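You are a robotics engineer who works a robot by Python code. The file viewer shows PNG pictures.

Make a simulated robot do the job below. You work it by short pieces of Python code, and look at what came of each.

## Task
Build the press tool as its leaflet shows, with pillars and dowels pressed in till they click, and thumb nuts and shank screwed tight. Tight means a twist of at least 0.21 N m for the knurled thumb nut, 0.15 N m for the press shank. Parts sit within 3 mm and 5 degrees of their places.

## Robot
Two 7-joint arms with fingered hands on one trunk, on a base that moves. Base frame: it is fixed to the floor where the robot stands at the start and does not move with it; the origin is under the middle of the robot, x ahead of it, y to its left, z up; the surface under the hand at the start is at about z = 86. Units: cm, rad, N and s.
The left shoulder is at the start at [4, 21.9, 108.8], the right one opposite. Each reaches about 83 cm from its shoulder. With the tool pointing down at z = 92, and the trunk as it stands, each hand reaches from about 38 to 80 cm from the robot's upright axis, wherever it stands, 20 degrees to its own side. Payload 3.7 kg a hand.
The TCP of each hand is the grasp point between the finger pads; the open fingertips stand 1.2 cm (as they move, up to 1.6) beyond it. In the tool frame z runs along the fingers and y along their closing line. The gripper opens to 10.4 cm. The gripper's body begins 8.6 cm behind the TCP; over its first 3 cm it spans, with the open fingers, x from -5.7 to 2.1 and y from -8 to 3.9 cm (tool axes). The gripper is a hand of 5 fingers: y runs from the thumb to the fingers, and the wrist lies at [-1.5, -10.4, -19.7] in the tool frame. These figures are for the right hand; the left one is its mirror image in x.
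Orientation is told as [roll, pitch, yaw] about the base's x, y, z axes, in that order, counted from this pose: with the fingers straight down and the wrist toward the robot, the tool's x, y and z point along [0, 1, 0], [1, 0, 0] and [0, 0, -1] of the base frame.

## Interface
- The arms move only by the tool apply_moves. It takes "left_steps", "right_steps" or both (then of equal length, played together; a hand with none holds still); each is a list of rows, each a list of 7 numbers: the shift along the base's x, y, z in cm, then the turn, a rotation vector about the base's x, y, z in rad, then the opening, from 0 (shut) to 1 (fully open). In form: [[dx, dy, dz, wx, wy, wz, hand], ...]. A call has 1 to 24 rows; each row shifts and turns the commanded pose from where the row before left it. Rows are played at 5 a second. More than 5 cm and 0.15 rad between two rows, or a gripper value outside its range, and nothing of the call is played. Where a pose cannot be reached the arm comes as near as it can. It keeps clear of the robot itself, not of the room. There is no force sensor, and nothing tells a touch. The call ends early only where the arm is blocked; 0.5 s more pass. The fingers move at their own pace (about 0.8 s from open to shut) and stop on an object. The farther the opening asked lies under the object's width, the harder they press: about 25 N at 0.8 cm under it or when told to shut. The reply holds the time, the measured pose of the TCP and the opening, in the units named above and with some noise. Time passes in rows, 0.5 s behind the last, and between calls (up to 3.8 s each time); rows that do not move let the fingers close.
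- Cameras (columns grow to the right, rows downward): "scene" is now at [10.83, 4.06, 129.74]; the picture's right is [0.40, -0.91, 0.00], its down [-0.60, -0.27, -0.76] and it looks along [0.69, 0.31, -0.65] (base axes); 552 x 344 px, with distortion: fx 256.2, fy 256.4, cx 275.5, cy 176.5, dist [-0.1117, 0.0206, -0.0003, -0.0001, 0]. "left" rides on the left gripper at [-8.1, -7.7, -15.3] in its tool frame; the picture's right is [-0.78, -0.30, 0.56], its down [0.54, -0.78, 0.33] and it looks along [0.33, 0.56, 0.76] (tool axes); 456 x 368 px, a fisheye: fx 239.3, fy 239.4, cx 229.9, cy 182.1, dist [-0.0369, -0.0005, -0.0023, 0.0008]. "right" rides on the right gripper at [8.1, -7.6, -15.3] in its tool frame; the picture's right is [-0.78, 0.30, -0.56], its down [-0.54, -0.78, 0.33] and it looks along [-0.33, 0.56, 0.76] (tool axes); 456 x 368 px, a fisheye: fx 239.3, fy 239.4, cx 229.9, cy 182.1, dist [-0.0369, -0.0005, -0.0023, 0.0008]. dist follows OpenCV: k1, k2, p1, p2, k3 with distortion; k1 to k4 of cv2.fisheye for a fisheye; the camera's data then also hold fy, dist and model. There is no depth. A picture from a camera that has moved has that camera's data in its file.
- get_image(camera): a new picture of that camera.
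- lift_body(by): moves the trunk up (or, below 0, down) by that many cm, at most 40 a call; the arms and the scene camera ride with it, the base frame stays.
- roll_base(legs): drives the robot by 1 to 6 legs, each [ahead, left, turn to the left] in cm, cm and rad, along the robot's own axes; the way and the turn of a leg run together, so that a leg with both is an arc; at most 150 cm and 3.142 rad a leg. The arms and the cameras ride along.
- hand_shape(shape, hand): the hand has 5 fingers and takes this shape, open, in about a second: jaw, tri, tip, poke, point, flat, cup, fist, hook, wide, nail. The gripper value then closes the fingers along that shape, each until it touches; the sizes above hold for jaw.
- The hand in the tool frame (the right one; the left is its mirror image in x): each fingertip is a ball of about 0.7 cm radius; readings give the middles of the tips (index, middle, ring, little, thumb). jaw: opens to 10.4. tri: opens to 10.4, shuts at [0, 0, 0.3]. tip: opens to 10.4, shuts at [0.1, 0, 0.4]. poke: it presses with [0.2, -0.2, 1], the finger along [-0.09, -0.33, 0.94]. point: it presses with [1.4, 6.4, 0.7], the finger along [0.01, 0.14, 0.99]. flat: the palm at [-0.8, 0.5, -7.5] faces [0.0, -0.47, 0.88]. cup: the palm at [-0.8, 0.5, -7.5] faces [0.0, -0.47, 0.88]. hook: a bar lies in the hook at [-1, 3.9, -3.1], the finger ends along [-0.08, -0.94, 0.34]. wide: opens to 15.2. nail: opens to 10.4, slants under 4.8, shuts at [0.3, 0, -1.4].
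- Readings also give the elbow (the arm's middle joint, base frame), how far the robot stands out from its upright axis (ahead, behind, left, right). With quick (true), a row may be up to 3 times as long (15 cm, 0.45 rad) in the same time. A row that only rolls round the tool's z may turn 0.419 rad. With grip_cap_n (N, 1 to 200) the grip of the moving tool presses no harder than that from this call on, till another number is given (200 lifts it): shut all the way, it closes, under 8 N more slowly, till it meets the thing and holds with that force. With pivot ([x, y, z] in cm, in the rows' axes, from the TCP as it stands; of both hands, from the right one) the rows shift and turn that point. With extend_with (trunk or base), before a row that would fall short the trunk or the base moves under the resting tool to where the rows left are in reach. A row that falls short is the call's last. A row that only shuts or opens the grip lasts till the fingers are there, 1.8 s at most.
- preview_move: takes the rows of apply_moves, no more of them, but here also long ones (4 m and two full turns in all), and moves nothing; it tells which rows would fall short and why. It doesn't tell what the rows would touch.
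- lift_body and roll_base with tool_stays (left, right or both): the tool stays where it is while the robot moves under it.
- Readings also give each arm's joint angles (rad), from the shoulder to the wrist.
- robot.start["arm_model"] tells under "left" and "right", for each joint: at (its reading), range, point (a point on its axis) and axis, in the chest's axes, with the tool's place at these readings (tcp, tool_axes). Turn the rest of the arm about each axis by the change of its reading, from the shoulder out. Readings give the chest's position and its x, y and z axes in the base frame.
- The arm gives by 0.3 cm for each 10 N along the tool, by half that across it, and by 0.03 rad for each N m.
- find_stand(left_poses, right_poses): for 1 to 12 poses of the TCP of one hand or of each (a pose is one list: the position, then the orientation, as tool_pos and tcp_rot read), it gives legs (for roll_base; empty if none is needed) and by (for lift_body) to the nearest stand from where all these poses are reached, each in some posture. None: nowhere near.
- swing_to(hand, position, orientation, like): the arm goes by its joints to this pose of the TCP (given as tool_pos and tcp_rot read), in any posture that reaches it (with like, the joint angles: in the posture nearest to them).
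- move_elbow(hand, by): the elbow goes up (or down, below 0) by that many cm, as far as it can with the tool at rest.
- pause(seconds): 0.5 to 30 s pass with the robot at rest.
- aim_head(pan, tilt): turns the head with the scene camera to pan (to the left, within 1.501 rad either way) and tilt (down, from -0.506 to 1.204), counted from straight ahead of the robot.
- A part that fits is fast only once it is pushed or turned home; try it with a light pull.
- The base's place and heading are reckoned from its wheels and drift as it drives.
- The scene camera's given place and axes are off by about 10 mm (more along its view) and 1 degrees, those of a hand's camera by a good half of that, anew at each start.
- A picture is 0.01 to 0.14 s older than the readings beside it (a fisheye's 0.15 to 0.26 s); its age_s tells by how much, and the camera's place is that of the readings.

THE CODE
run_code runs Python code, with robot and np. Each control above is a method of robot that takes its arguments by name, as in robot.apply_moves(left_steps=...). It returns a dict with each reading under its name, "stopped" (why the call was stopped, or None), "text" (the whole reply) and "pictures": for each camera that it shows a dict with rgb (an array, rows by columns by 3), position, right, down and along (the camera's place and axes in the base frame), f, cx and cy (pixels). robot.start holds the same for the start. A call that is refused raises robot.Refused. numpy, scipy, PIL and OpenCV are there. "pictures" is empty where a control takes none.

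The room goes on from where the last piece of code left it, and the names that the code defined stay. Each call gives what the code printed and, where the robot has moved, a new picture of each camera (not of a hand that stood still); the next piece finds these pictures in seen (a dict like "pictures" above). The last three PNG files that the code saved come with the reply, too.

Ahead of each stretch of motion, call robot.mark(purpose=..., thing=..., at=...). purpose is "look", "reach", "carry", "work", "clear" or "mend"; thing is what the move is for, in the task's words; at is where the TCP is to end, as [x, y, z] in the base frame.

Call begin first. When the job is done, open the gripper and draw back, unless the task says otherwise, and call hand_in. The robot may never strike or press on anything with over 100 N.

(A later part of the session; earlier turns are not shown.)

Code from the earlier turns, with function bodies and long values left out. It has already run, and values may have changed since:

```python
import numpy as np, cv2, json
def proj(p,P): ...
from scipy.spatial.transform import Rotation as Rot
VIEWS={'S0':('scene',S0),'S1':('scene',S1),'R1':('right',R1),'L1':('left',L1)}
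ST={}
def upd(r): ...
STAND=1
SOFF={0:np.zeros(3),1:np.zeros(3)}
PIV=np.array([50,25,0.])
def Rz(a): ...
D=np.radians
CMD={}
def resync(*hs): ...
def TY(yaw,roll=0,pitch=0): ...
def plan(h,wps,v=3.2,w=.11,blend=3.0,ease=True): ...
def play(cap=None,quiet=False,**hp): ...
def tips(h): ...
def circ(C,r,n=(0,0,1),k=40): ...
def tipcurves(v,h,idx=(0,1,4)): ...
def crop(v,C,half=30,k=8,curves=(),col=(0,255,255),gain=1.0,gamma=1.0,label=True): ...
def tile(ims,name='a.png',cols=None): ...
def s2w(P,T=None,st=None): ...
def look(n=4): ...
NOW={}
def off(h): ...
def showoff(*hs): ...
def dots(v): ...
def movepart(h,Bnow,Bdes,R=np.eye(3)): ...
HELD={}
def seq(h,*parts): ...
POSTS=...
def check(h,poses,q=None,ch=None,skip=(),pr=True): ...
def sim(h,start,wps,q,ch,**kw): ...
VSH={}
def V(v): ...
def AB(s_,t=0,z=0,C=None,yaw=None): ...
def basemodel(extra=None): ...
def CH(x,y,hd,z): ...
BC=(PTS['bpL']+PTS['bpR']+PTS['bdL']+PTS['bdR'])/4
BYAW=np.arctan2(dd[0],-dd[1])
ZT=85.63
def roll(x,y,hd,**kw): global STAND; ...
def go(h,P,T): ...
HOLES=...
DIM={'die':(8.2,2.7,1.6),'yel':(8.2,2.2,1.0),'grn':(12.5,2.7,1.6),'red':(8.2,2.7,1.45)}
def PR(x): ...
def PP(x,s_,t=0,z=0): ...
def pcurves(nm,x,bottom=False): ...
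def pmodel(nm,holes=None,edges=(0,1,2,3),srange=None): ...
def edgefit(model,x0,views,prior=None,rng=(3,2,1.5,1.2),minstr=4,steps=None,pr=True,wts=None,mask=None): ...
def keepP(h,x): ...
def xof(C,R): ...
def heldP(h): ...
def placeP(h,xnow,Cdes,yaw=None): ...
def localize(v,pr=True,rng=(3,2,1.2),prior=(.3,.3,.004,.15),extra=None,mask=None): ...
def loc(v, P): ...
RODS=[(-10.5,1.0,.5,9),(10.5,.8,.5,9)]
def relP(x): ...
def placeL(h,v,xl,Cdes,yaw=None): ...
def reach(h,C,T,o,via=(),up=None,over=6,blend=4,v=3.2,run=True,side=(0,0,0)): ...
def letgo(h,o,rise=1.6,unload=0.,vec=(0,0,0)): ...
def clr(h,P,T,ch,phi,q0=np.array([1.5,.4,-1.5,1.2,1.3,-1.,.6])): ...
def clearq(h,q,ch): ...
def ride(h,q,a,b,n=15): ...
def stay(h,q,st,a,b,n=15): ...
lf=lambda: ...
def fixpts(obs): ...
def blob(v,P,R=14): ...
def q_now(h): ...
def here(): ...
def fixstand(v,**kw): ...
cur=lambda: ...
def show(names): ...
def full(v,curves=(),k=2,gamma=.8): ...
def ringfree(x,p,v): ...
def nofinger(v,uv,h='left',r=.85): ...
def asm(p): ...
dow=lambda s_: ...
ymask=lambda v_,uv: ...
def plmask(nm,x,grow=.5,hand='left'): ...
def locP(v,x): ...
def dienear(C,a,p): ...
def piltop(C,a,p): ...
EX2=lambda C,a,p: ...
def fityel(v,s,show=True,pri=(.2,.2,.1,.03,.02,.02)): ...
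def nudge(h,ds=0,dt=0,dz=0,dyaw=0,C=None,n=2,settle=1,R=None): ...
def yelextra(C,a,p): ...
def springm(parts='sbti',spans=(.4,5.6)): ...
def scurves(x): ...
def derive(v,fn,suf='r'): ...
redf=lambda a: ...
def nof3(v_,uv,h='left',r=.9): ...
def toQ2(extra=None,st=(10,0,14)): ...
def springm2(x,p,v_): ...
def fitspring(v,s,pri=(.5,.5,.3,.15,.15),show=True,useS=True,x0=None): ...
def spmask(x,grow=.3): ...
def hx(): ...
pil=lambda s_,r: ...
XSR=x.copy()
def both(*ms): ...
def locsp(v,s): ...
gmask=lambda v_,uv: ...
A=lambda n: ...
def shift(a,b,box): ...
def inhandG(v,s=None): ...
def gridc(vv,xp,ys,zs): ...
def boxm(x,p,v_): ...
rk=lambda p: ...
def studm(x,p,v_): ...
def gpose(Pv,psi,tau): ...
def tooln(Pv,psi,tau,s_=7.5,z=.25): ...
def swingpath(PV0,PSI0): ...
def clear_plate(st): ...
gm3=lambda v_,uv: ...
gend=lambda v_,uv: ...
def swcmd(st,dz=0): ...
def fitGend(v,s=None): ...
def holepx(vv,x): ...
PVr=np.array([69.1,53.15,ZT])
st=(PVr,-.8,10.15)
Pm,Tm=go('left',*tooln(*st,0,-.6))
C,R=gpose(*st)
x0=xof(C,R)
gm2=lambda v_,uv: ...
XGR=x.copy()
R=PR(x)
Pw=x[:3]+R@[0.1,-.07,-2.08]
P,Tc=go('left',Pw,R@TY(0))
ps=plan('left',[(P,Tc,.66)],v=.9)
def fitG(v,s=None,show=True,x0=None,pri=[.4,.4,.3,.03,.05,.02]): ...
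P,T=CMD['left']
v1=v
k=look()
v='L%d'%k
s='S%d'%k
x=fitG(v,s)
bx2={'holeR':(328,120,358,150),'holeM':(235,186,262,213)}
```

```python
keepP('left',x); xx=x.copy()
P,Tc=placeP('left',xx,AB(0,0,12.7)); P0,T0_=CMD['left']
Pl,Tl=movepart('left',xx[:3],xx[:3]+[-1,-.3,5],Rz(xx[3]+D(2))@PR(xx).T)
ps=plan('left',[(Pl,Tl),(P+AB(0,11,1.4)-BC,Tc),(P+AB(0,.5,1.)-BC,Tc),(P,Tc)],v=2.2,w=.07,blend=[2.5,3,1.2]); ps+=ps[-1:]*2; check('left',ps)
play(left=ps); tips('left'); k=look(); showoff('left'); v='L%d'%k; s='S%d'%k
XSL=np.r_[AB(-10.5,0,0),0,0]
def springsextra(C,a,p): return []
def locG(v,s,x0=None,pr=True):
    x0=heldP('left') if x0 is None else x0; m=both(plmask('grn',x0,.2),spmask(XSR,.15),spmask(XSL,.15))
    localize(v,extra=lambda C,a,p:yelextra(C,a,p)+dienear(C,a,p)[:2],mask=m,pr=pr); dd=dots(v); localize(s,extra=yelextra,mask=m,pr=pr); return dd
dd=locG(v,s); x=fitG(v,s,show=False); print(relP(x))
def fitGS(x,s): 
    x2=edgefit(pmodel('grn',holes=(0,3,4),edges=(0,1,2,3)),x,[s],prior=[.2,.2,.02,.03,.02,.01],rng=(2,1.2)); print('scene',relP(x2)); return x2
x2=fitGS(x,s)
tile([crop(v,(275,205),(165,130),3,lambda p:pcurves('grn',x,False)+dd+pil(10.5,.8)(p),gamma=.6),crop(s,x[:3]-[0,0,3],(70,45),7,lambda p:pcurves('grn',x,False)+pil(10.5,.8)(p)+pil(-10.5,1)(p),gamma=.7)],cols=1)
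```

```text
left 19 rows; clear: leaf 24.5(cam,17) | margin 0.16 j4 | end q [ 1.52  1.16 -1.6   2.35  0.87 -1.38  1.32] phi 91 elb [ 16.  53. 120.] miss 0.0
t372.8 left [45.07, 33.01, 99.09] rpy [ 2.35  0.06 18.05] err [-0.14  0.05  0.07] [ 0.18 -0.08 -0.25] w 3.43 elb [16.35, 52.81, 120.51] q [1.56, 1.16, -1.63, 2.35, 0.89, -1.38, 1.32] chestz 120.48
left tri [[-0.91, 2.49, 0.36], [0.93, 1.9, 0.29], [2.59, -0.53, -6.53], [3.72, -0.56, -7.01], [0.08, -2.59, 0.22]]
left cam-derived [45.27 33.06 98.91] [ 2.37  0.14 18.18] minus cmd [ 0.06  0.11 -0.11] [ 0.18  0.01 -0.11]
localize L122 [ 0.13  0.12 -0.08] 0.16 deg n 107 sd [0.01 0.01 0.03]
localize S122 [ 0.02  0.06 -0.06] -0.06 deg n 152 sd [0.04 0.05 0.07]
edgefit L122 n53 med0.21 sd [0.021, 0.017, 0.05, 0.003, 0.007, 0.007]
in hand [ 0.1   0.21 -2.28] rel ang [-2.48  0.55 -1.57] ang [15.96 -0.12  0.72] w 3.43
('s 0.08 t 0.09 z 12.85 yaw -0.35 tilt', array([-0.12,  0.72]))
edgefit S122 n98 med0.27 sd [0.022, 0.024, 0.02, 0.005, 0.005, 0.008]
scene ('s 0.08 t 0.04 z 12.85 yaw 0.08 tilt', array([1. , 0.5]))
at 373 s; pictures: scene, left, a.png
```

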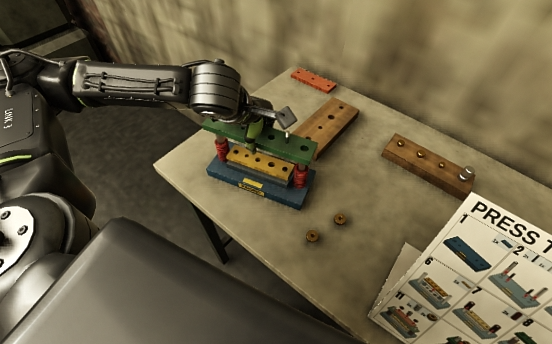

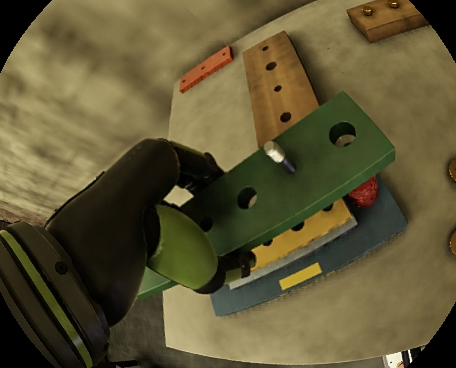

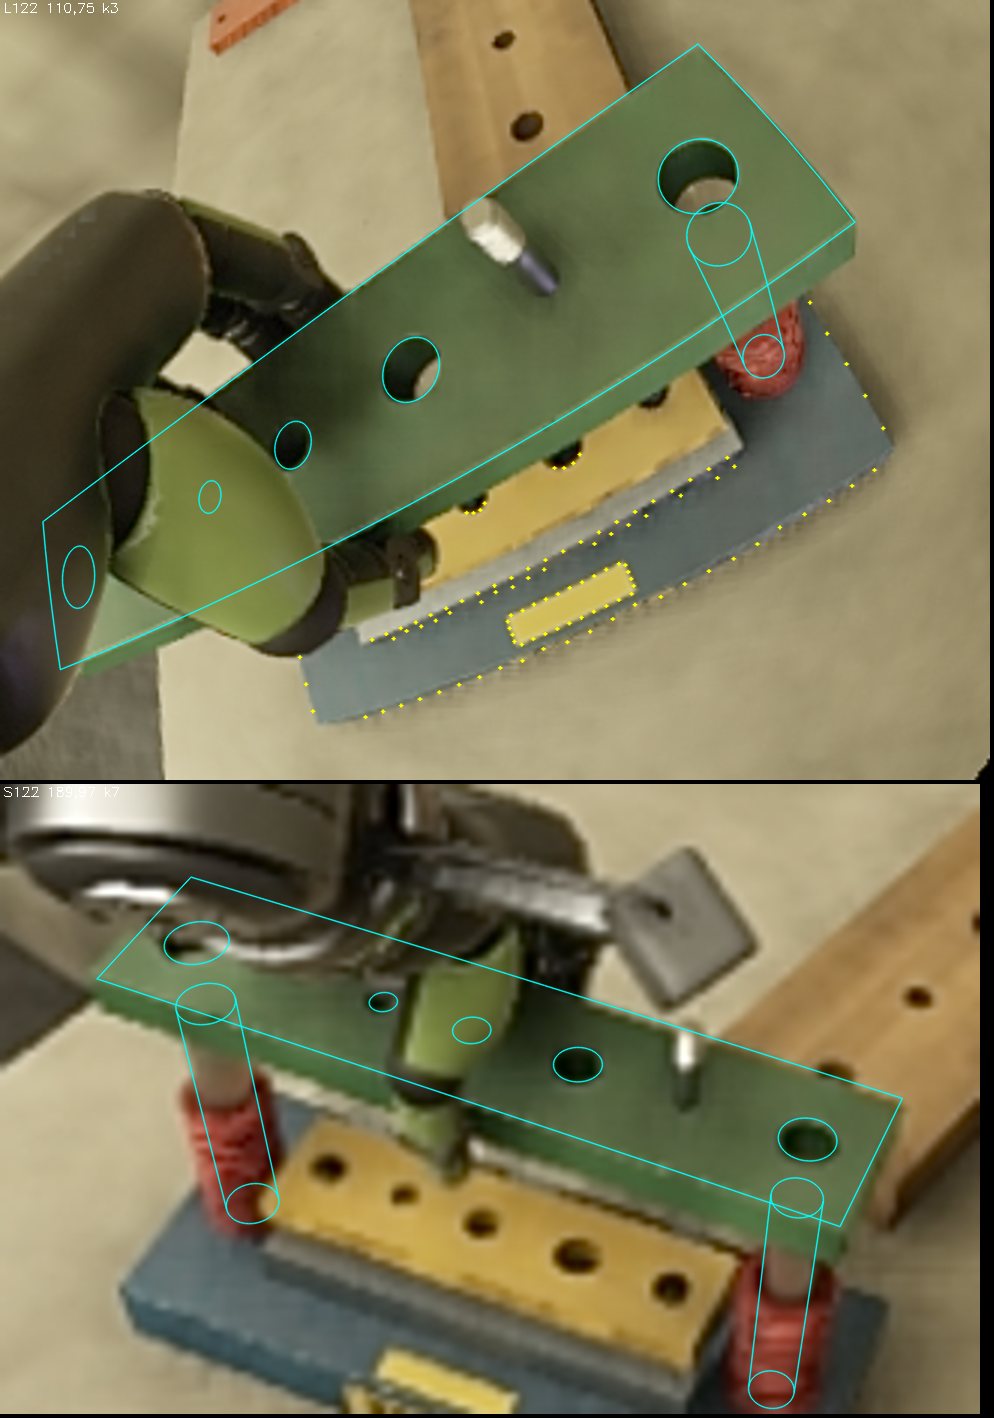

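```python
def fitG2(v,s,x):
    def m(y,p,v_): return (mL if v_[0]=='L' else mS)(y,p,v_)
    mL=pmodel('grn',holes=(2,3,4),edges=(0,1,3)); mS=pmodel('grn',holes=(0,1,3,4),edges=(0,1,2,3))
    def gm(v_,uv):
        p=V(v_)
        if v_[0]=='L': return (uv[:,0]>262)|(np.hypot(*(uv-proj(p,PP(x,3.1))).T)<15)|(np.hypot(*(uv-proj(p,PP(x,-.5))).T)<10)|((uv[:,0]<175)&(uv[:,1]>290))
        a=np.asarray(p['rgb'],float); g=((a[...,1]>a[...,0]*1.12)&(a[...,1]>a[...,2]*1.1)&(a[...,1]<135)).astype(np.uint8); g=cv2.dilate(cv2.erode(g,np.ones((2,2))),np.ones((5,5)))
        ii=uv.round().astype(int); c=proj(p,PP(x,0,-2.8,-1)); return (g[ii[:,1],ii[:,0]]>0)&(np.abs(uv[:,0]-c[0]-4)>12)
    xj=edgefit(m,x,[v,s],prior=[.3,.3,.3,.03,.03,.03],rng=(2,1.5,1.2),mask=gm); print('joint',relP(xj)); return xj
xj=fitG2(v,s,x)
xm=xj.copy()
P,Tc=placeL('left',v,xm,AB(0,0,10.25+1.6+.25)); ps=plan('left',[(P,Tc)],v=.3,ease=False); play(left=ps+ps[-1:]*2); k=look(); showoff('left'); v='L%d'%k; s='S%d'%k
dd=locG(v,s); x=fitG(v,s,show=False); print(relP(x)); xj=fitG2(v,s,x)
def showG(v,s,x):
    tile([crop(v,PP(x,10.5),(22,22),11,lambda p:[circ(PP(x,10.5),.86),(circ(PP(x,10.5,0,-1.6),.86),(255,0,255)),(circ(AB(10.5,0,10.25),.8),(0,255,0))],gamma=.5),crop(v,PP(x,10.5),(22,22),11,gamma=.5),crop(s,x[:3]-[0,0,3],(70,45),7,lambda p:pcurves('grn',x,False)+dots(s),gamma=.7)],cols=2)
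showG(v,s,xj)
```

```text
edgefit L122 n62 med0.22 S122 n73 med0.31 sd [0.012, 0.011, 0.022, 0.002, 0.003, 0.007]
joint ('s 0.08 t 0.03 z 12.96 yaw 0.26 tilt', array([ 1.32, -0.34]))
t373.9 left [45.17, 32.97, 98.22] rpy [ 0.92  0.69 17.99] err [0.02 0.   0.06] [-0.01  0.14 -0.04] w 3.43 elb [15.15, 52.96, 120.19] q [1.54, 1.18, -1.63, 2.35, 0.88, -1.34, 1.32] chestz 120.48
left cam-derived [45.18 32.96 98.  ] [ 0.93  0.71 17.98] minus cmd [ 0.03 -0.01 -0.16] [-0.01  0.17 -0.05]
localize L123 [ 0.14  0.02 -0.01] 0.14 deg n 100 sd [0.01 0.02 0.03]
localize S123 [ 0.    0.04 -0.02] -0.10 deg n 129 sd [0.04 0.05 0.08]
edgefit L123 n53 med0.23 sd [0.019, 0.013, 0.047, 0.003, 0.007, 0.007]
in hand [ 0.11  0.22 -2.29] rel ang [-1.7   0.09 -1.57] ang [15.75 -0.79  0.8 ] w 3.43
('s -0.02 t 0.01 z 11.87 yaw -0.56 tilt', array([-0.79,  0.8 ]))
edgefit L123 n61 med0.26 S123 n77 med0.30 sd [0.012, 0.01, 0.021, 0.002, 0.003, 0.007]
joint ('s -0.02 t -0.05 z 12.00 yaw -0.18 tilt', array([-0.  ,  0.38]))
at 374 s; pictures: scene, left, a.png
```

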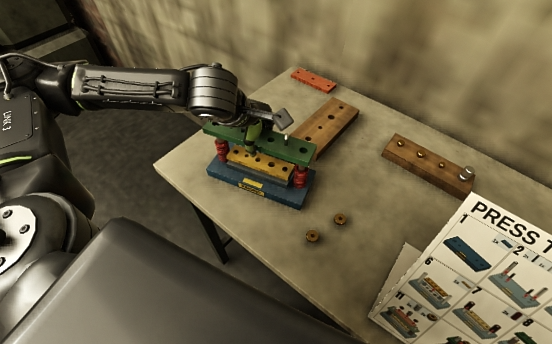

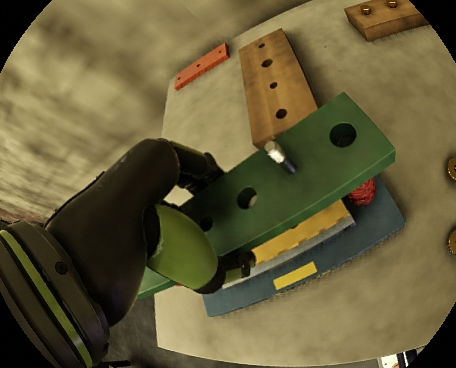

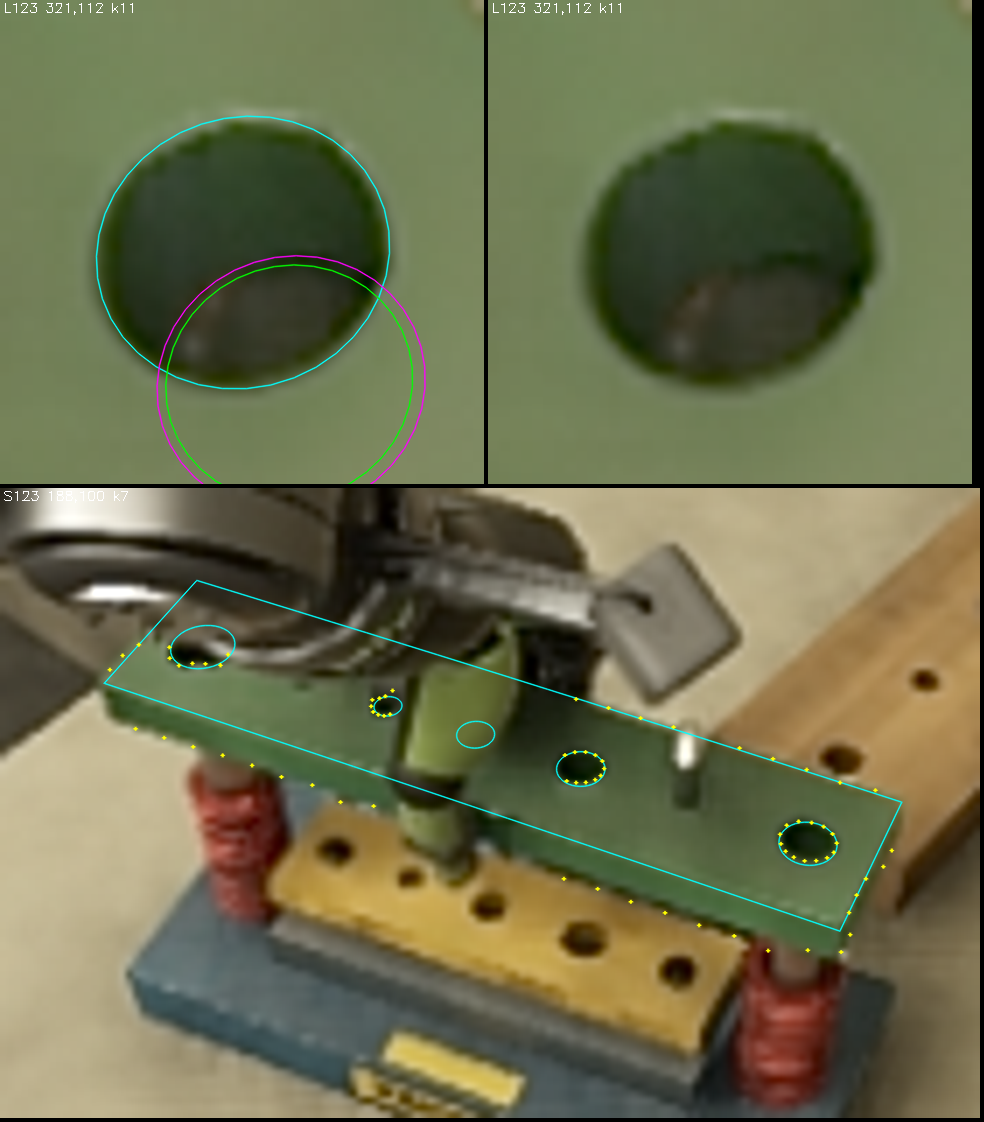

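```python
P,T=CMD['left']; Tn=Rz(D(.25))@T; dd_=AB(.02,.03)-BC; e0=off('left')[0].copy()
play(left=[(P+dd_-[0,0,z],Tn,0.) for z in(.05,.3,.55,.8,.8,.8)],quiet=True); k=look(); showoff('left'); v='L%d'%k; s='S%d'%k
dd=locG(v,s); x=fitG(v,s,show=False); print(relP(x)); xj=fitG2(v,s,x); showG(v,s,xj)
```

```text
left cam-derived [45.1  32.94 97.25] [ 0.99  0.7  18.  ] minus cmd [-0.09 -0.01 -0.11] [ 0.05  0.17 -0.28]
localize L124 [0.04 0.05 0.  ] 0.12 deg n 99 sd [0.01 0.02 0.03]
localize S124 [ 0.04  0.1  -0.13] -0.09 deg n 108 sd [0.04 0.05 0.09]
edgefit L124 n53 med0.21 sd [0.018, 0.013, 0.044, 0.003, 0.007, 0.007]
in hand [ 0.13  0.21 -2.33] rel ang [-2.24  0.47 -1.56] ang [15.78 -1.28  1.16] w 3.43
('s 0.01 t 0.01 z 11.15 yaw -0.52 tilt', array([-1.28,  1.16]))
edgefit L124 n61 med0.20 S124 n76 med0.20 sd [0.012, 0.01, 0.021, 0.002, 0.003, 0.006]
joint ('s 0.01 t -0.02 z 11.21 yaw -0.19 tilt', array([-0.59,  0.95]))
at 375 s; pictures: scene, left, a.png
```

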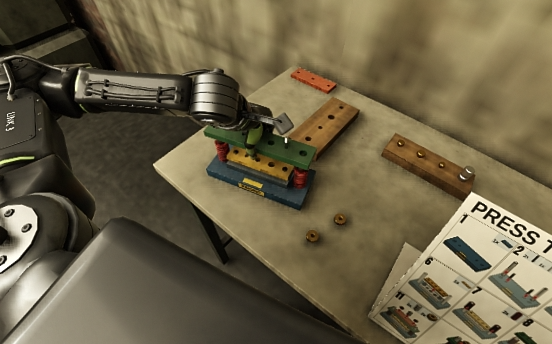

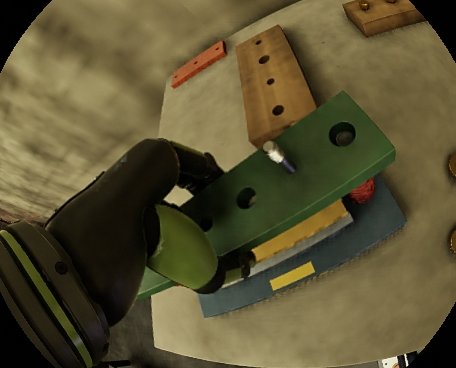

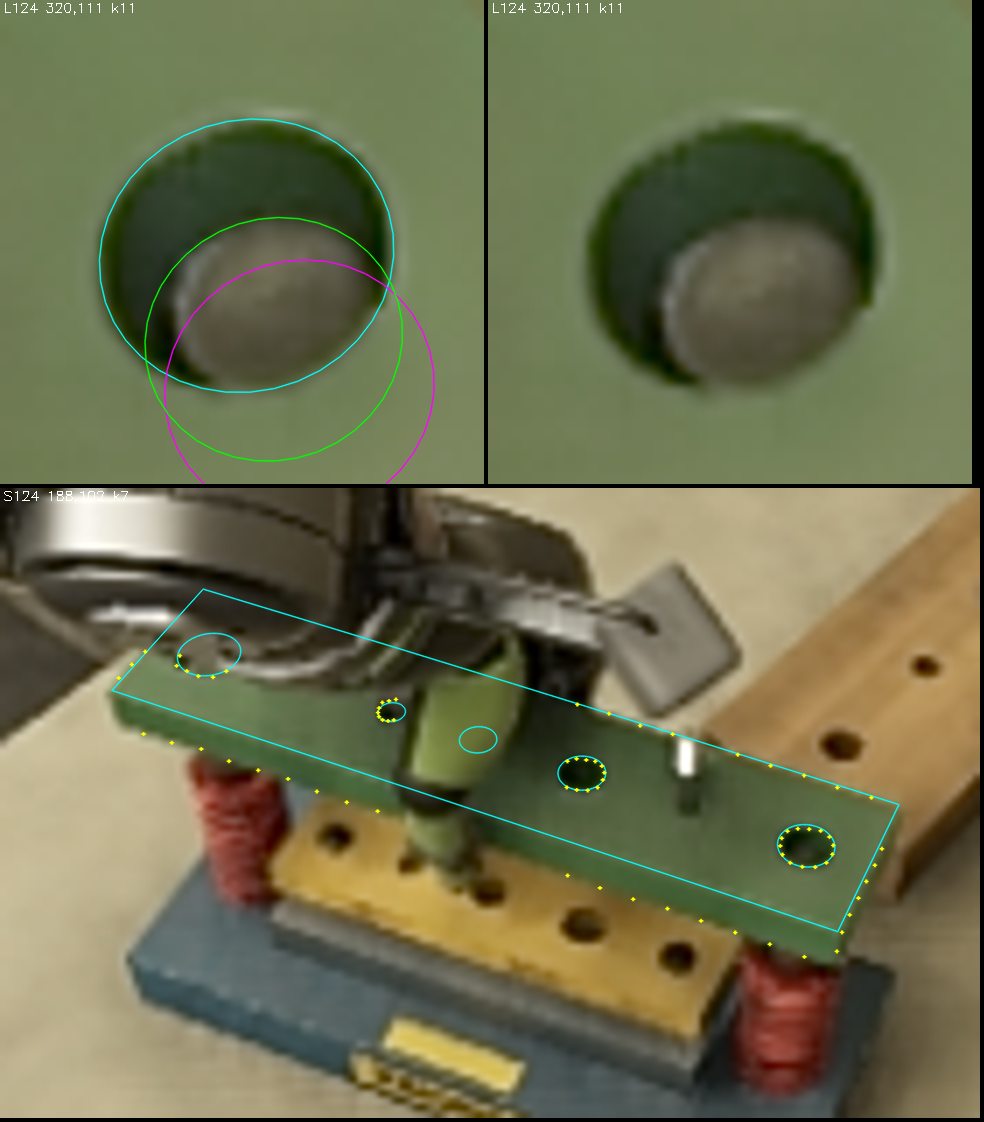

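```python
P,T=CMD['left']; d=11.19-7.8; Tn=Rot.from_rotvec(D(.4)*(AB(0,1)-BC)).as_matrix()@T
ps=plan('left',[(P-[0,0,d],Tn)],v=.6); play(left=ps+ps[-1:],quiet=True); k=look(); showoff('left'); v='L%d'%k; s='S%d'%k
dd=locG(v,s); x=fitG(v,s,show=False); print(relP(x)); xj=fitG2(v,s,x); showG(v,s,xj)
```

```text
left cam-derived [45.12 33.09 93.88] [ 1.22  0.49 18.53] minus cmd [-0.06  0.13 -0.09] [-0.04 -0.06  0.25]
localize L125 [0.05 0.17 0.06] 0.20 deg n 88 sd [0.01 0.01 0.03]
localize S125 [ 0.03  0.07 -0.11] -0.08 deg n 65 sd [0.05 0.06 0.1 ]
edgefit L125 n51 med0.20 sd [0.02, 0.018, 0.053, 0.003, 0.007, 0.008]
in hand [ 0.09  0.19 -2.37] rel ang [-2.04  0.61 -1.94] ang [15.94 -0.85  1.1 ] w 3.43
('s 0.03 t 0.01 z 7.77 yaw -0.37 tilt', array([-0.85,  1.1 ]))
edgefit L125 n59 med0.23 S125 n58 med0.25 sd [0.015, 0.014, 0.03, 0.002, 0.004, 0.007]
joint ('s 0.04 t -0.02 z 7.82 yaw -0.21 tilt', array([-0.47,  1.03]))
at 377 s; pictures: scene, left, a.png
```

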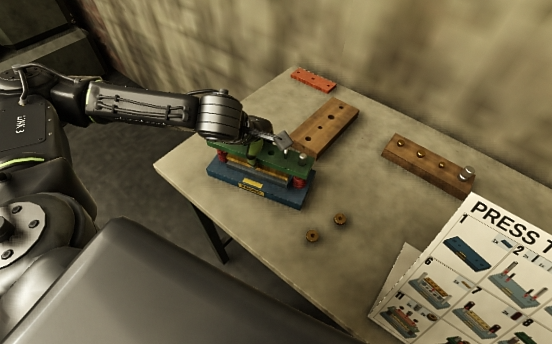

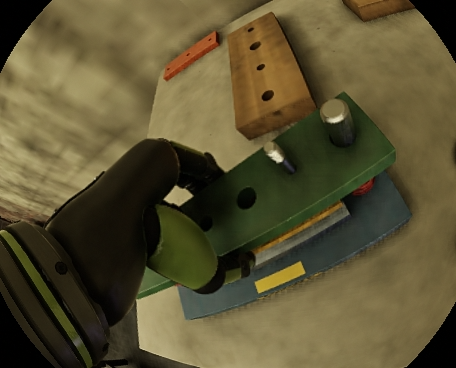

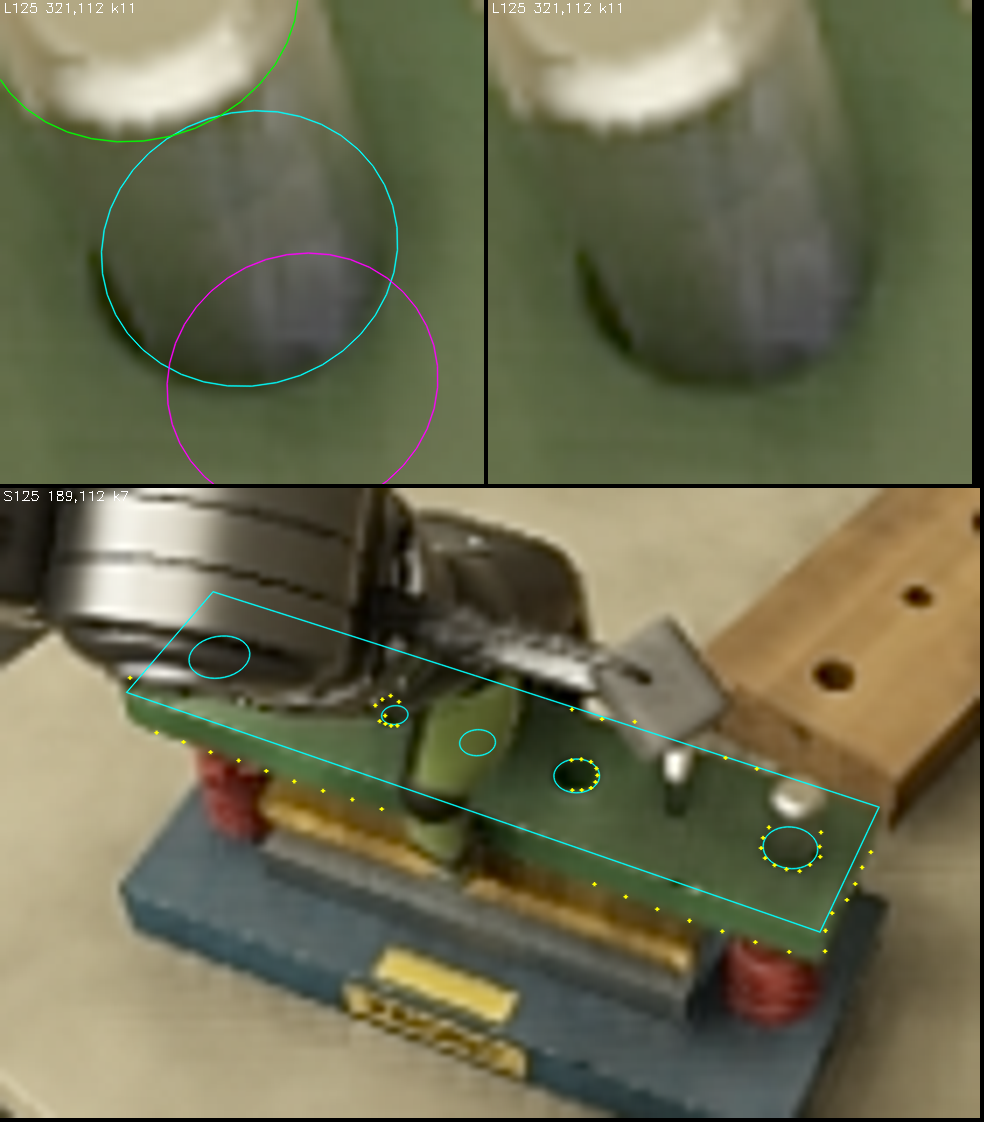

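```python
RP=go('left',(55,38,103.5),TY(-5))
P,T=CMD['left']; play(left=[(P-[0,0,.15],T,0.)],quiet=True)
robot.mark(purpose='clear',thing='green punch holder plate',at=[55,38,103.5])
P,T=CMD['left']
ps=seq('left',[(P,T,.5),(P,T,.66),(P,T,.7)],([(P+[0,0,6.5],T,.7),(P+AB(0,4,9.5)-BC,None,.6),RP+(.4,)],dict(v=2.8,blend=2.5))); ps+=ps[-1:]
play(left=ps); k=look(); v='L%d'%k; s='S%d'%k
XGF=np.r_[AB(0,0,7.72),BYAW,0,0]; dd=locG(v,s,XGF)
x=edgefit(pmodel('grn',holes=(1,2,3),edges=(0,1,2,3)),XGF,[v,s],prior=[.3,.3,.3,.03,.03,.03],rng=(3,2,1.2)); print(relP(x))
tile([crop(v,x[:3],(80,130),3,lambda p:pcurves('grn',x,True)+dd,gamma=.7),crop(s,x[:3]-[0,0,2],(60,45),7,lambda p:pcurves('grn',x,False),gamma=.7)])
ims=[]
for vv in('L97','L96','L88'):
    for c in((76.5,9.2,90.),(76.6,3.3,90.),(76.9,-2.7,90.),(76.6,-8.6,91.5)): ims.append(crop(vv,np.array(c),(22,22) if c[1]>-5 else (28,28),6 if c[1]>-5 else 5,gamma=.6))
tile(ims,'b.png',cols=4)
```

```text
t382.5 left [54.48, 38.11, 103.67] rpy [ 0.    0.17 -4.47] err [-0.23 -0.01  0.08] [-0.03  0.11  0.11] w 4.07 elb [17.45, 52.23, 121.43] q [1.61, 1.11, -1.53, 1.86, 1.33, -1.05, 0.48] chestz 120.87
localize L126 [-0.01  0.13 -0.15] 0.08 deg n 55 sd [0.01 0.02 0.05]
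localize S126 [ 0.03  0.07 -0.09] -0.06 deg n 65 sd [0.05 0.06 0.1 ]
edgefit L126 n91 med0.28 S126 n100 med0.14 sd [0.006, 0.009, 0.017, 0.001, 0.003, 0.01]
('s -0.02 t -0.05 z 7.64 yaw 0.09 tilt', array([ 0.01, -0.06]))
at 383 s; pictures: scene, left, a.png, b.png
```

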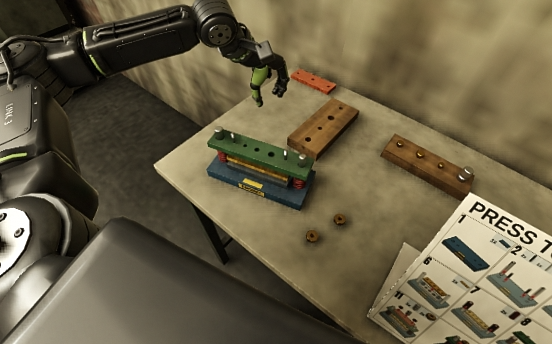

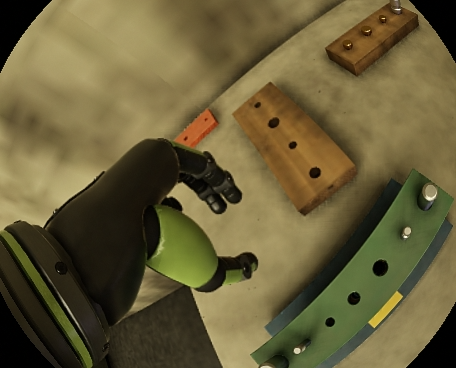

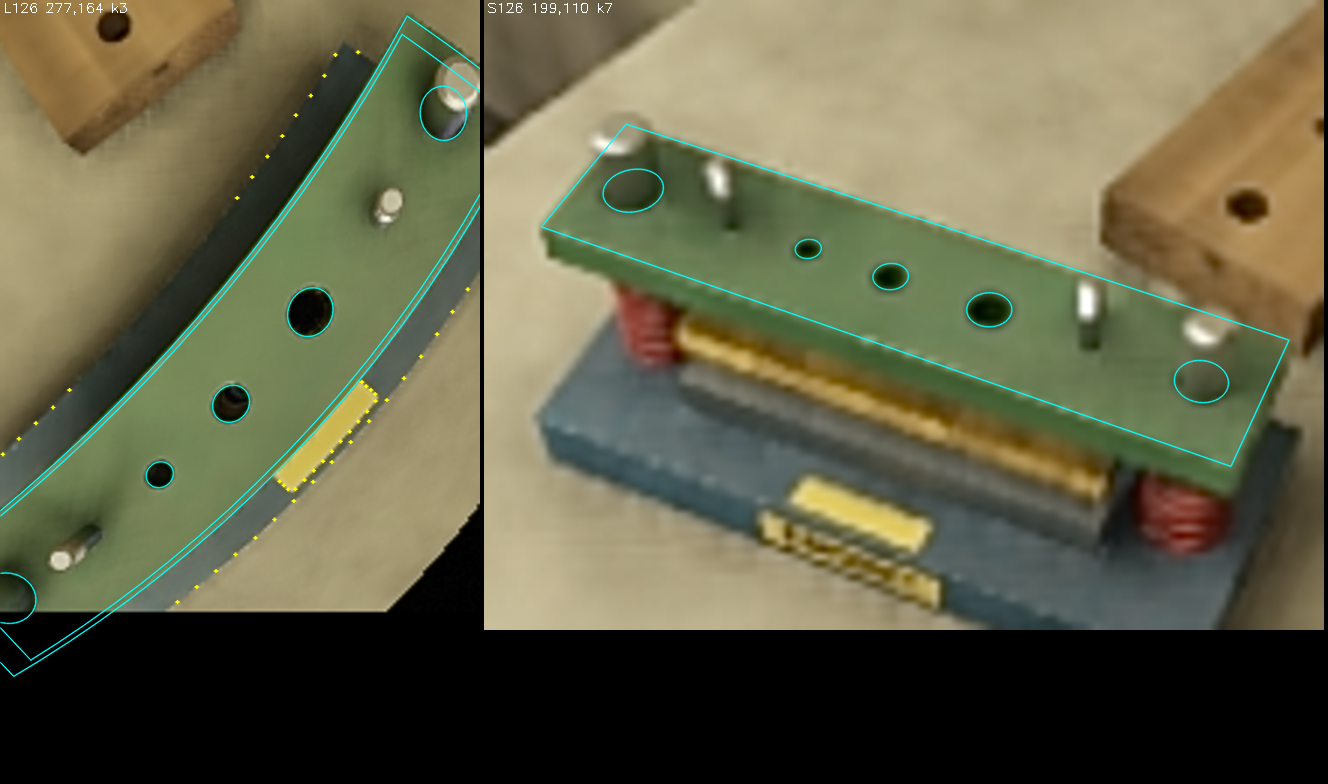

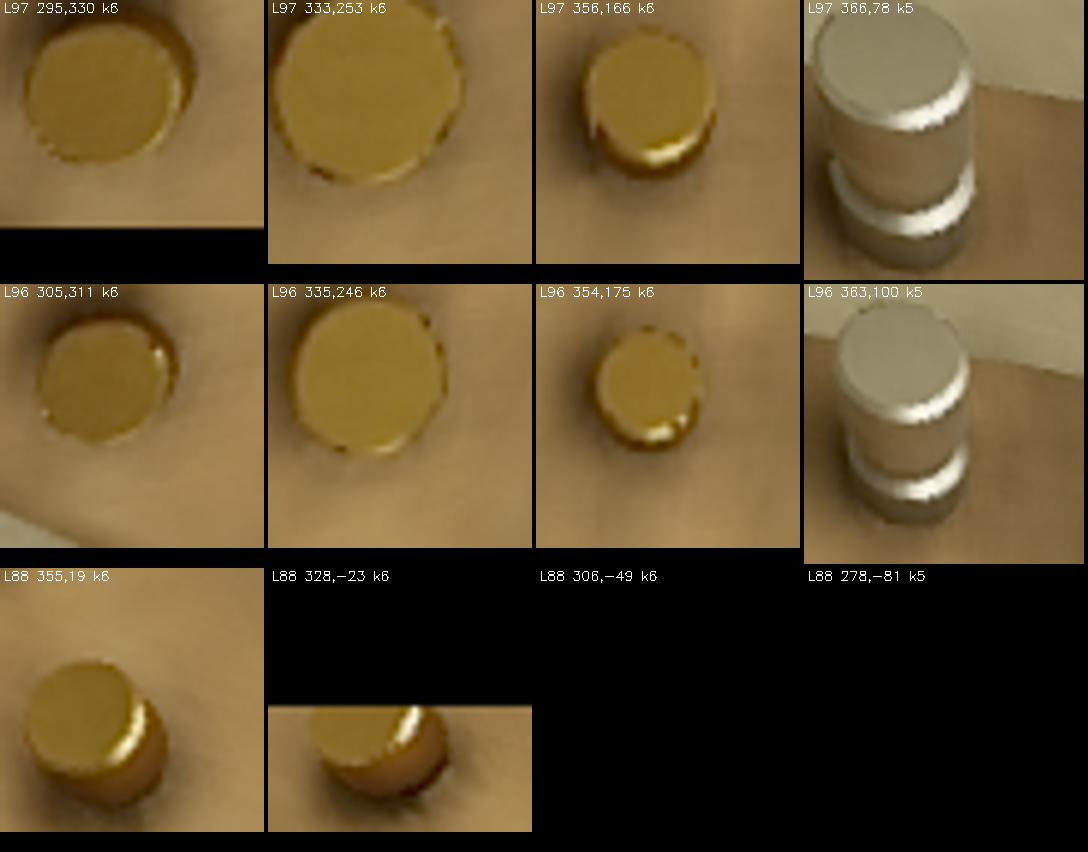

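```python
XGF=np.r_[AB(0,-.02,7.64),BYAW,0,0]
def headm(x,p,v_):
    return [circ(x[:3]-[0,0,.08],x[3],k=25)[:-1]]
PU={}
ims=[]
for n,c,r in(('M',(76.5,9.1,90.),.85),('L',(76.6,3.1,90.),1.),('S',(76.8,-2.8,90.),.7),('shank',(76.7,-8.7,93.),1.1)):
    x=edgefit(headm,np.r_[c,r],['L96','L97'],prior=[.7,.7,.7,.2],rng=(7,4,2,1.5)); PU[n]=x; print(n,x)
    ims+=[crop(vv,x[:3],(22,22),5,[circ(x[:3],x[3])]+dots(vv),gamma=.6) for vv in('L96','L97')]
tile(ims,cols=8)
best=[n for n in VIEWS if n[0]=='R' and n[-1]!='r']; print(best[-25:])
tile([crop('S95',(420,200),(135,85),5,gamma=.9)],'b.png')
```

```text
edgefit L96 n24 med0.46 L97 n24 med0.43 sd [0.019, 0.059, 0.162, 0.011]
M [77.14  8.89 90.14  0.94]
edgefit L96 n24 med0.54 L97 n24 med0.24 sd [0.046, 0.011, 0.421, 0.026]
L [77.29  2.91 89.43  1.08]
edgefit L96 n24 med0.19 L97 n24 med0.29 sd [0.036, 0.101, 0.312, 0.015]
S [77.42 -3.37 89.24  0.82]
edgefit L96 n24 med0.58 L97 n24 med0.16 sd [0.018, 0.086, 0.108, 0.012]
shank [77.43 -9.19 92.55  1.25]
['R102', 'R103', 'R104', 'R105', 'R106', 'R107', 'R108', 'R109', 'R110', 'R111', 'R112', 'R113', 'R114', 'R115', 'R116', 'R117', 'R118', 'R119', 'R120', 'R121', 'R122', 'R123', 'R124', 'R125', 'R126']
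at 383 s; pictures: a.png, b.png
```

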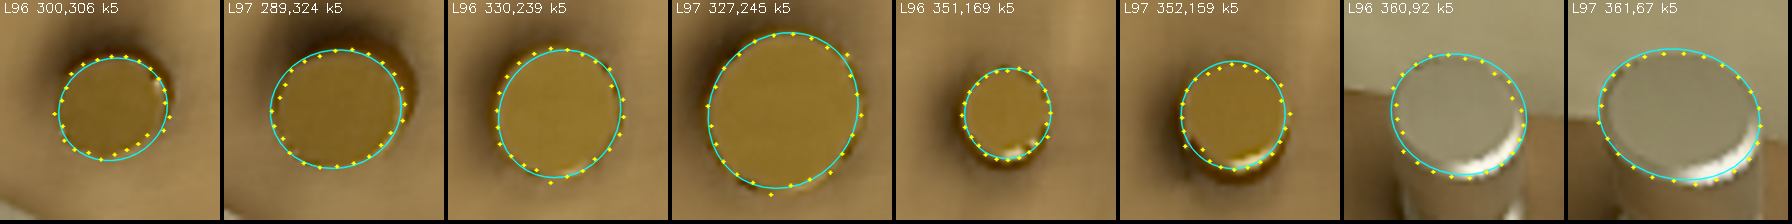

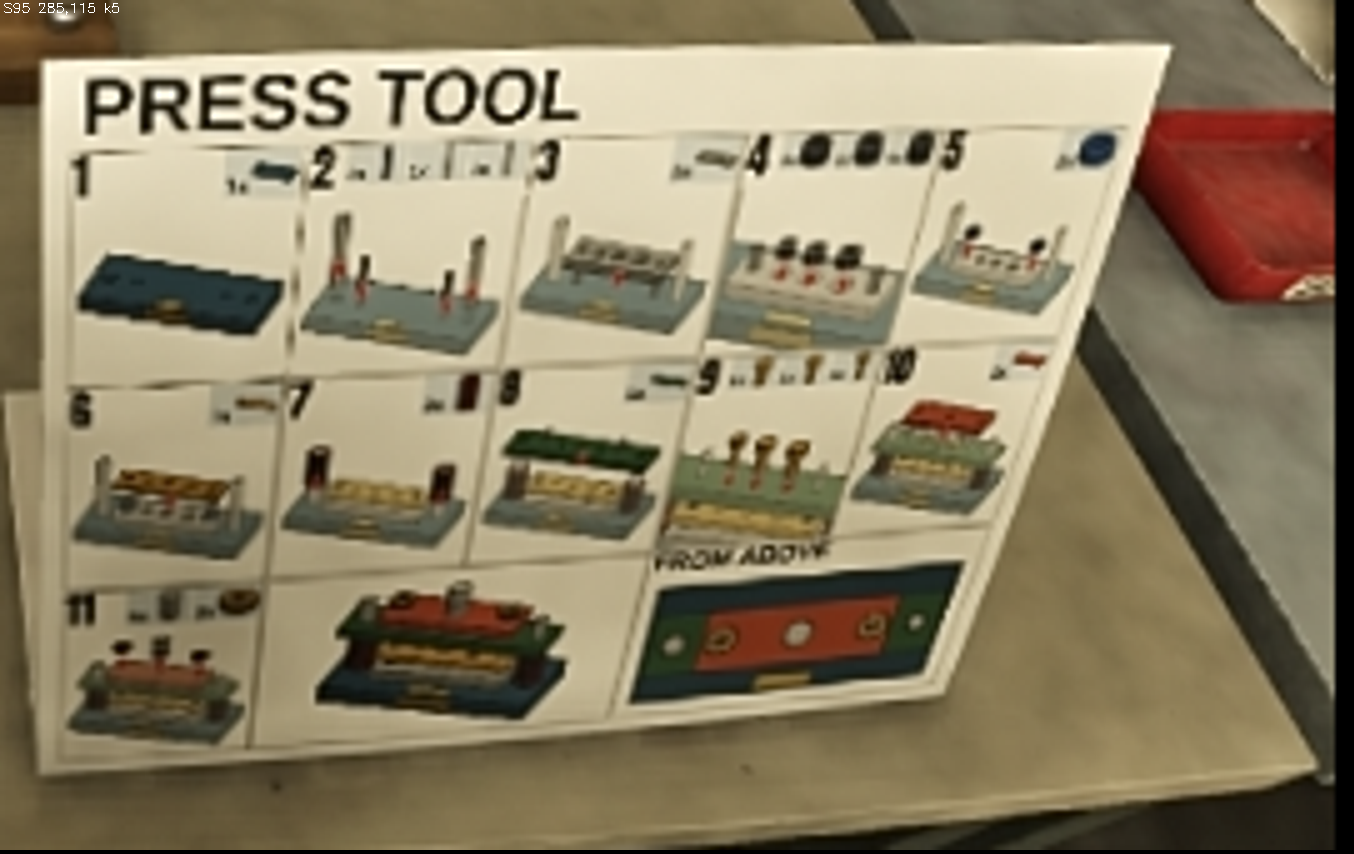

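```python
POSTS.update({'studL':tuple(AB(-6.6,0,10.65))+(.4,),'studR':tuple(AB(6.6,0,10.65))+(.4,)}); POSTS['shank']=(77.3,-9.1,92.8,1.25)
qL=np.array(ST['left_joint angles']); print(here())
for hd in(6,2):
    st=ride('left',qL,here(),(10.6,0,hd,120.8)); ch=CH(10.6,0,hd,120.8)
    for n,yw in(('L',-10),('S',-10),('S',-25)):
        C=np.r_[PU[n][:2],90.2]; print(hd,n,yw,end=' '); q,e=sim('left',st,[(C+[0,0,7],TY(yw)),(C,TY(yw))],qL,ch)
    for s_,yw in((3.1,-10),(3.1,-25),(-3.6,-10)):
        C=AB(s_,0,9); print(hd,s_,yw,end=' '); sim('left',e,[(e[0]+[0,0,12],None),(C+[0,0,7],TY(yw)),(C,TY(yw))],q,ch)
ride('right',ST['right_joint angles'],here(),(10.6,0,2,121));
```

```text
(np.float64(10.518347075916587), np.float64(-0.11280600430775323), np.float64(13.830082081954375), 120.87)
ride left  end [ 59.84  31.92 103.86] yaw -13
6 L -10 left 15 rows; clear: leaf 13.5(cam,8) | margin 0.38 j2 | end q [ 1.39 -0.03 -1.62  0.76  1.08 -0.86  0.69] phi 89 elb [ 44.  23. 115.] miss 0.0
6 S -10 left 17 rows; clear: leaf 8.5(fore,16), shank 3.4(hand,16) | margin 0.13 j2 | end q [ 1.37 -0.27 -1.6   0.45  1.11 -0.85  0.62] phi 86 elb [ 43.  15. 115.] miss 0.0
6 S -25 left 17 rows; clear: leaf 10.3(fore,16), shank 3.0(hand,16) | margin 0.15 j2 | end q [ 1.36 -0.25 -1.54  0.4   1.31 -0.78  0.17] phi 83 elb [ 43.  16. 115.] miss 0.0
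6 3.1 -10 left 22 rows; clear: leaf 9.5(cam,8), pilR 5.6(hand,21), shank 3.6(hand,0), studR 3.0(hand,21) | margin 0.12 j4 | end q [ 1.51  1.42 -1.67  2.38  0.98 -1.    0.85] phi 94 elb [ 16.  54. 120.] miss 0.0
6 3.1 -25 left 22 rows; clear: leaf 9.7(cam,8), pilR 5.1(hand,21), shank 3.6(hand,0), studR 2.7(hand,21) | margin 0.17 j2 | end q [ 1.48  1.45 -1.63  2.3   1.22 -0.86  0.42] phi 93 elb [ 15.  54. 120.] miss 0.0
6 -3.6 -10 left 24 rows; clear: leaf 10.1(cam,8), shank 3.6(hand,0), pilL 4.5(hand,23), studL 2.5(hand,23) | margin 0.17 j2 | end q [ 1.53  1.63 -1.68  2.32  1.15 -0.88  0.55] phi 94 elb [  9.  54. 121.] miss 0.0
ride left  end [ 61.92  28.42 103.86] yaw -17
2 L -10 left 14 rows; clear: leaf 13.6(cam,7) | margin 0.51 j2 | end q [ 1.39  0.11 -1.63  0.9   1.03 -0.89  0.79] phi 90 elb [ 45.  25. 115.] miss 0.0
2 S -10 left 16 rows; clear: leaf 10.0(fore,15), shank 3.4(hand,15) | margin 0.30 j2 | end q [ 1.39 -0.1  -1.63  0.67  1.05 -0.89  0.77] phi 89 elb [ 45.  18. 115.] miss 0.0
2 S -25 left 16 rows; clear: leaf 11.6(cam,8), shank 3.0(hand,15) | margin 0.33 j2 | end q [ 1.37 -0.07 -1.58  0.65  1.24 -0.8   0.36] phi 86 elb [ 45.  19. 115.] miss 0.0
2 3.1 -10 left 22 rows; clear: leaf 9.5(cam,8), pilR 5.6(hand,21), shank 3.6(hand,0), studR 3.0(hand,21) | margin 0.08 j4 | end q [ 1.52  1.54 -1.69  2.43  0.97 -0.99  0.86] phi 94 elb [ 16.  54. 121.] miss 0.0
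2 3.1 -25 left 22 rows; clear: leaf 9.7(cam,8), pilR 5.1(hand,21), shank 3.6(hand,0), studR 2.7(hand,21) | margin 0.16 j4 | end q [ 1.5   1.57 -1.65  2.35  1.21 -0.85  0.42] phi 94 elb [ 15.  54. 121.] miss 0.0
2 -3.6 -10 left 24 rows; clear: leaf 10.1(cam,8), shank 3.6(hand,0), pilL 4.5(hand,23), studL 2.5(hand,23) | margin 0.15 j4 | end q [ 1.55  1.76 -1.71  2.36  1.15 -0.87  0.53] phi 94 elb [  9.  54. 121.] miss 0.0
ride right  end [ 42.55 -35.78 125.21] yaw -23
at 383 s; pictures: none, as the robot has not moved
```

```python
robot.mark(purpose='reach',thing='large punch',at=[77.2,2.9,90.2])
def grnextra(C,a,p):
    x=np.r_[AB(0,-.02,7.64,C,a),a,0,0]; hl,hw,th=DIM['grn']; s_=np.linspace(-.95,.95,34)*hl; t=np.linspace(-.8,.8,7)*hw; aa=np.linspace(0,2*np.pi,15)[:-1]; out=[]
    for ss,tt,ns,nt in((s_,hw,0,1),(s_,-hw,0,-1),(-hl,t,-1,0),(hl,t,1,0)):
        near=(p['position']-PP(x,ns*hl,nt*hw))@(PP(x,ns,nt)-x[:3])>0; out.append(PP(x,ss,tt,-th+.04 if near else -.04))
    return out+[PP(x,HOLES['grn'][i][0]+HOLES['grn'][i][1]*np.cos(aa),HOLES['grn'][i][1]*np.sin(aa)) for i in GFREE]
GFREE=[1,2,3]; RODS[:]=[]
def locT(v,pr=True,mask=None,rng=(3,2,1.2),prior=(.3,.3,.004,.15)):
    """localize on the green plate and on whatever of the base it leaves visible"""
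    VSH.pop(v,None); p=V(v); bm=basemodel(None); x_=XGF; hl,hw,th=DIM['grn']
    hull=cv2.convexHull(proj(p,np.array([PP(x_,a*(hl+.3),b*(hw+.3),z) for a in np.linspace(-1,1,7) for b in(-1,1) for z in(0,-th)]+[AB(a*8.5,b*2.9,z) for a in(-1,0,1) for b in(-1,1) for z in(0,3.6)])).astype(np.float32))
    cs=bm(np.zeros(3),p,v); vis=[np.array([cv2.pointPolygonTest(hull,(float(a),float(b)),False)<0 for a,b in proj(p,c)]) for c in cs]
    def m(x,p,v_):
        out=[c[k_] for c,k_ in zip(bm(x,p,v_),vis) if k_.sum()>2]+grnextra(BC+np.r_[x[:2],0],BYAW+x[2],p)
        return [c+[0,0,x[3]] for c in out]
    x=edgefit(m,np.zeros(4),[v],prior=prior,rng=rng,minstr=6,pr=False,mask=mask); a,n,w=edgefit.tg[v]; VSH[v]=(np.r_[x[:2],x[3]],x[2],BC.copy())
    if pr: print('locT',v,x[[0,1,3]],'%.2f deg'%np.degrees(x[2]),'n',(w>0).sum(),'sd',edgefit.sd[[0,1,3]])
    return x
def fixstandT(v):
    for rg,pri in(((10,7,4),(1.5,1.5,.03,.01)),((4,2.5,1.5),(1,1,.02,.01))):
        locT(v,rng=rg,prior=pri); d,a,c=VSH.pop(v); d=d*[1,1,0]
        o=SOFF[STAND]; Q0=Rz(-a)@(s2w(PIV)-c-d)+c; SOFF[STAND]=np.r_[(Q0-PIV)[:2],o[2]-a]
    print('stand',STAND,SOFF[STAND][:2],np.degrees(SOFF[STAND][2]))
roll(10.5,0,3.5); resync(); k=look(); s='S%d'%k; fixstandT(s); dS=dots(s); print(here())
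TP=TY(-22)
vs=reach('left',np.r_[PU['L'][:2],94.0],TP,.36,over=5,side=(-4,4,0)); v=vs[0]
tile([crop(s,AB(0,0,5),(65,45),6,dS,gamma=.7),crop(v,np.r_[PU['L'][:2],90.5],(90,90),3,tipcurves(v,'left'),gamma=.6)])
```

```text
rolled in 1.3 s None {} at [10.71  0.01] 3.3 stands out [58.8, 31.0, 56.2, 59.7]
locT S127 [-0.01 -0.01 -0.01] 0.05 deg n 187 sd [0.01 0.02 0.01]
locT S127 [ 0.02 -0.01 -0.  ] -0.09 deg n 187 sd [0.01 0.02 0.01]
stand 15 [ 0.19 -0.17] -0.6209418350601794
(np.float64(10.723737239572216), np.float64(0.011721671536378153), np.float64(3.332466951342501), 120.77)
left 13 rows; clear: leaf 12.7(cam,8) | margin 0.51 j2 | end q [ 1.45  0.11 -1.58  0.87  1.24 -0.87  0.42] phi 88 elb [ 44.  25. 117.] miss 0.0
t387.1 left [77.48, 3.19, 94.06] rpy [  0.11  -0.11 -21.26] err [ 0.15 -0.08 -0.16] [ 0.04 -0.13  0.08] w 3.78 elb [44.28, 25.89, 116.84] q [1.44, 0.11, -1.56, 0.88, 1.22, -0.88, 0.42] chestz 120.6
left tri [[-0.92, 2.61, 0.4], [0.81, 2.57, 0.41], [2.53, -0.73, -5.42], [3.74, -0.78, -6.2], [-0.01, -2.65, 0.28]]
left cam-derived [77.52  3.28 93.91] [  0.17  -0.02 -21.34] minus cmd [ 0.19  0.01 -0.31] [ 0.13 -0.07 -0.  ]
at 387 s; pictures: scene, right, left, a.png
```

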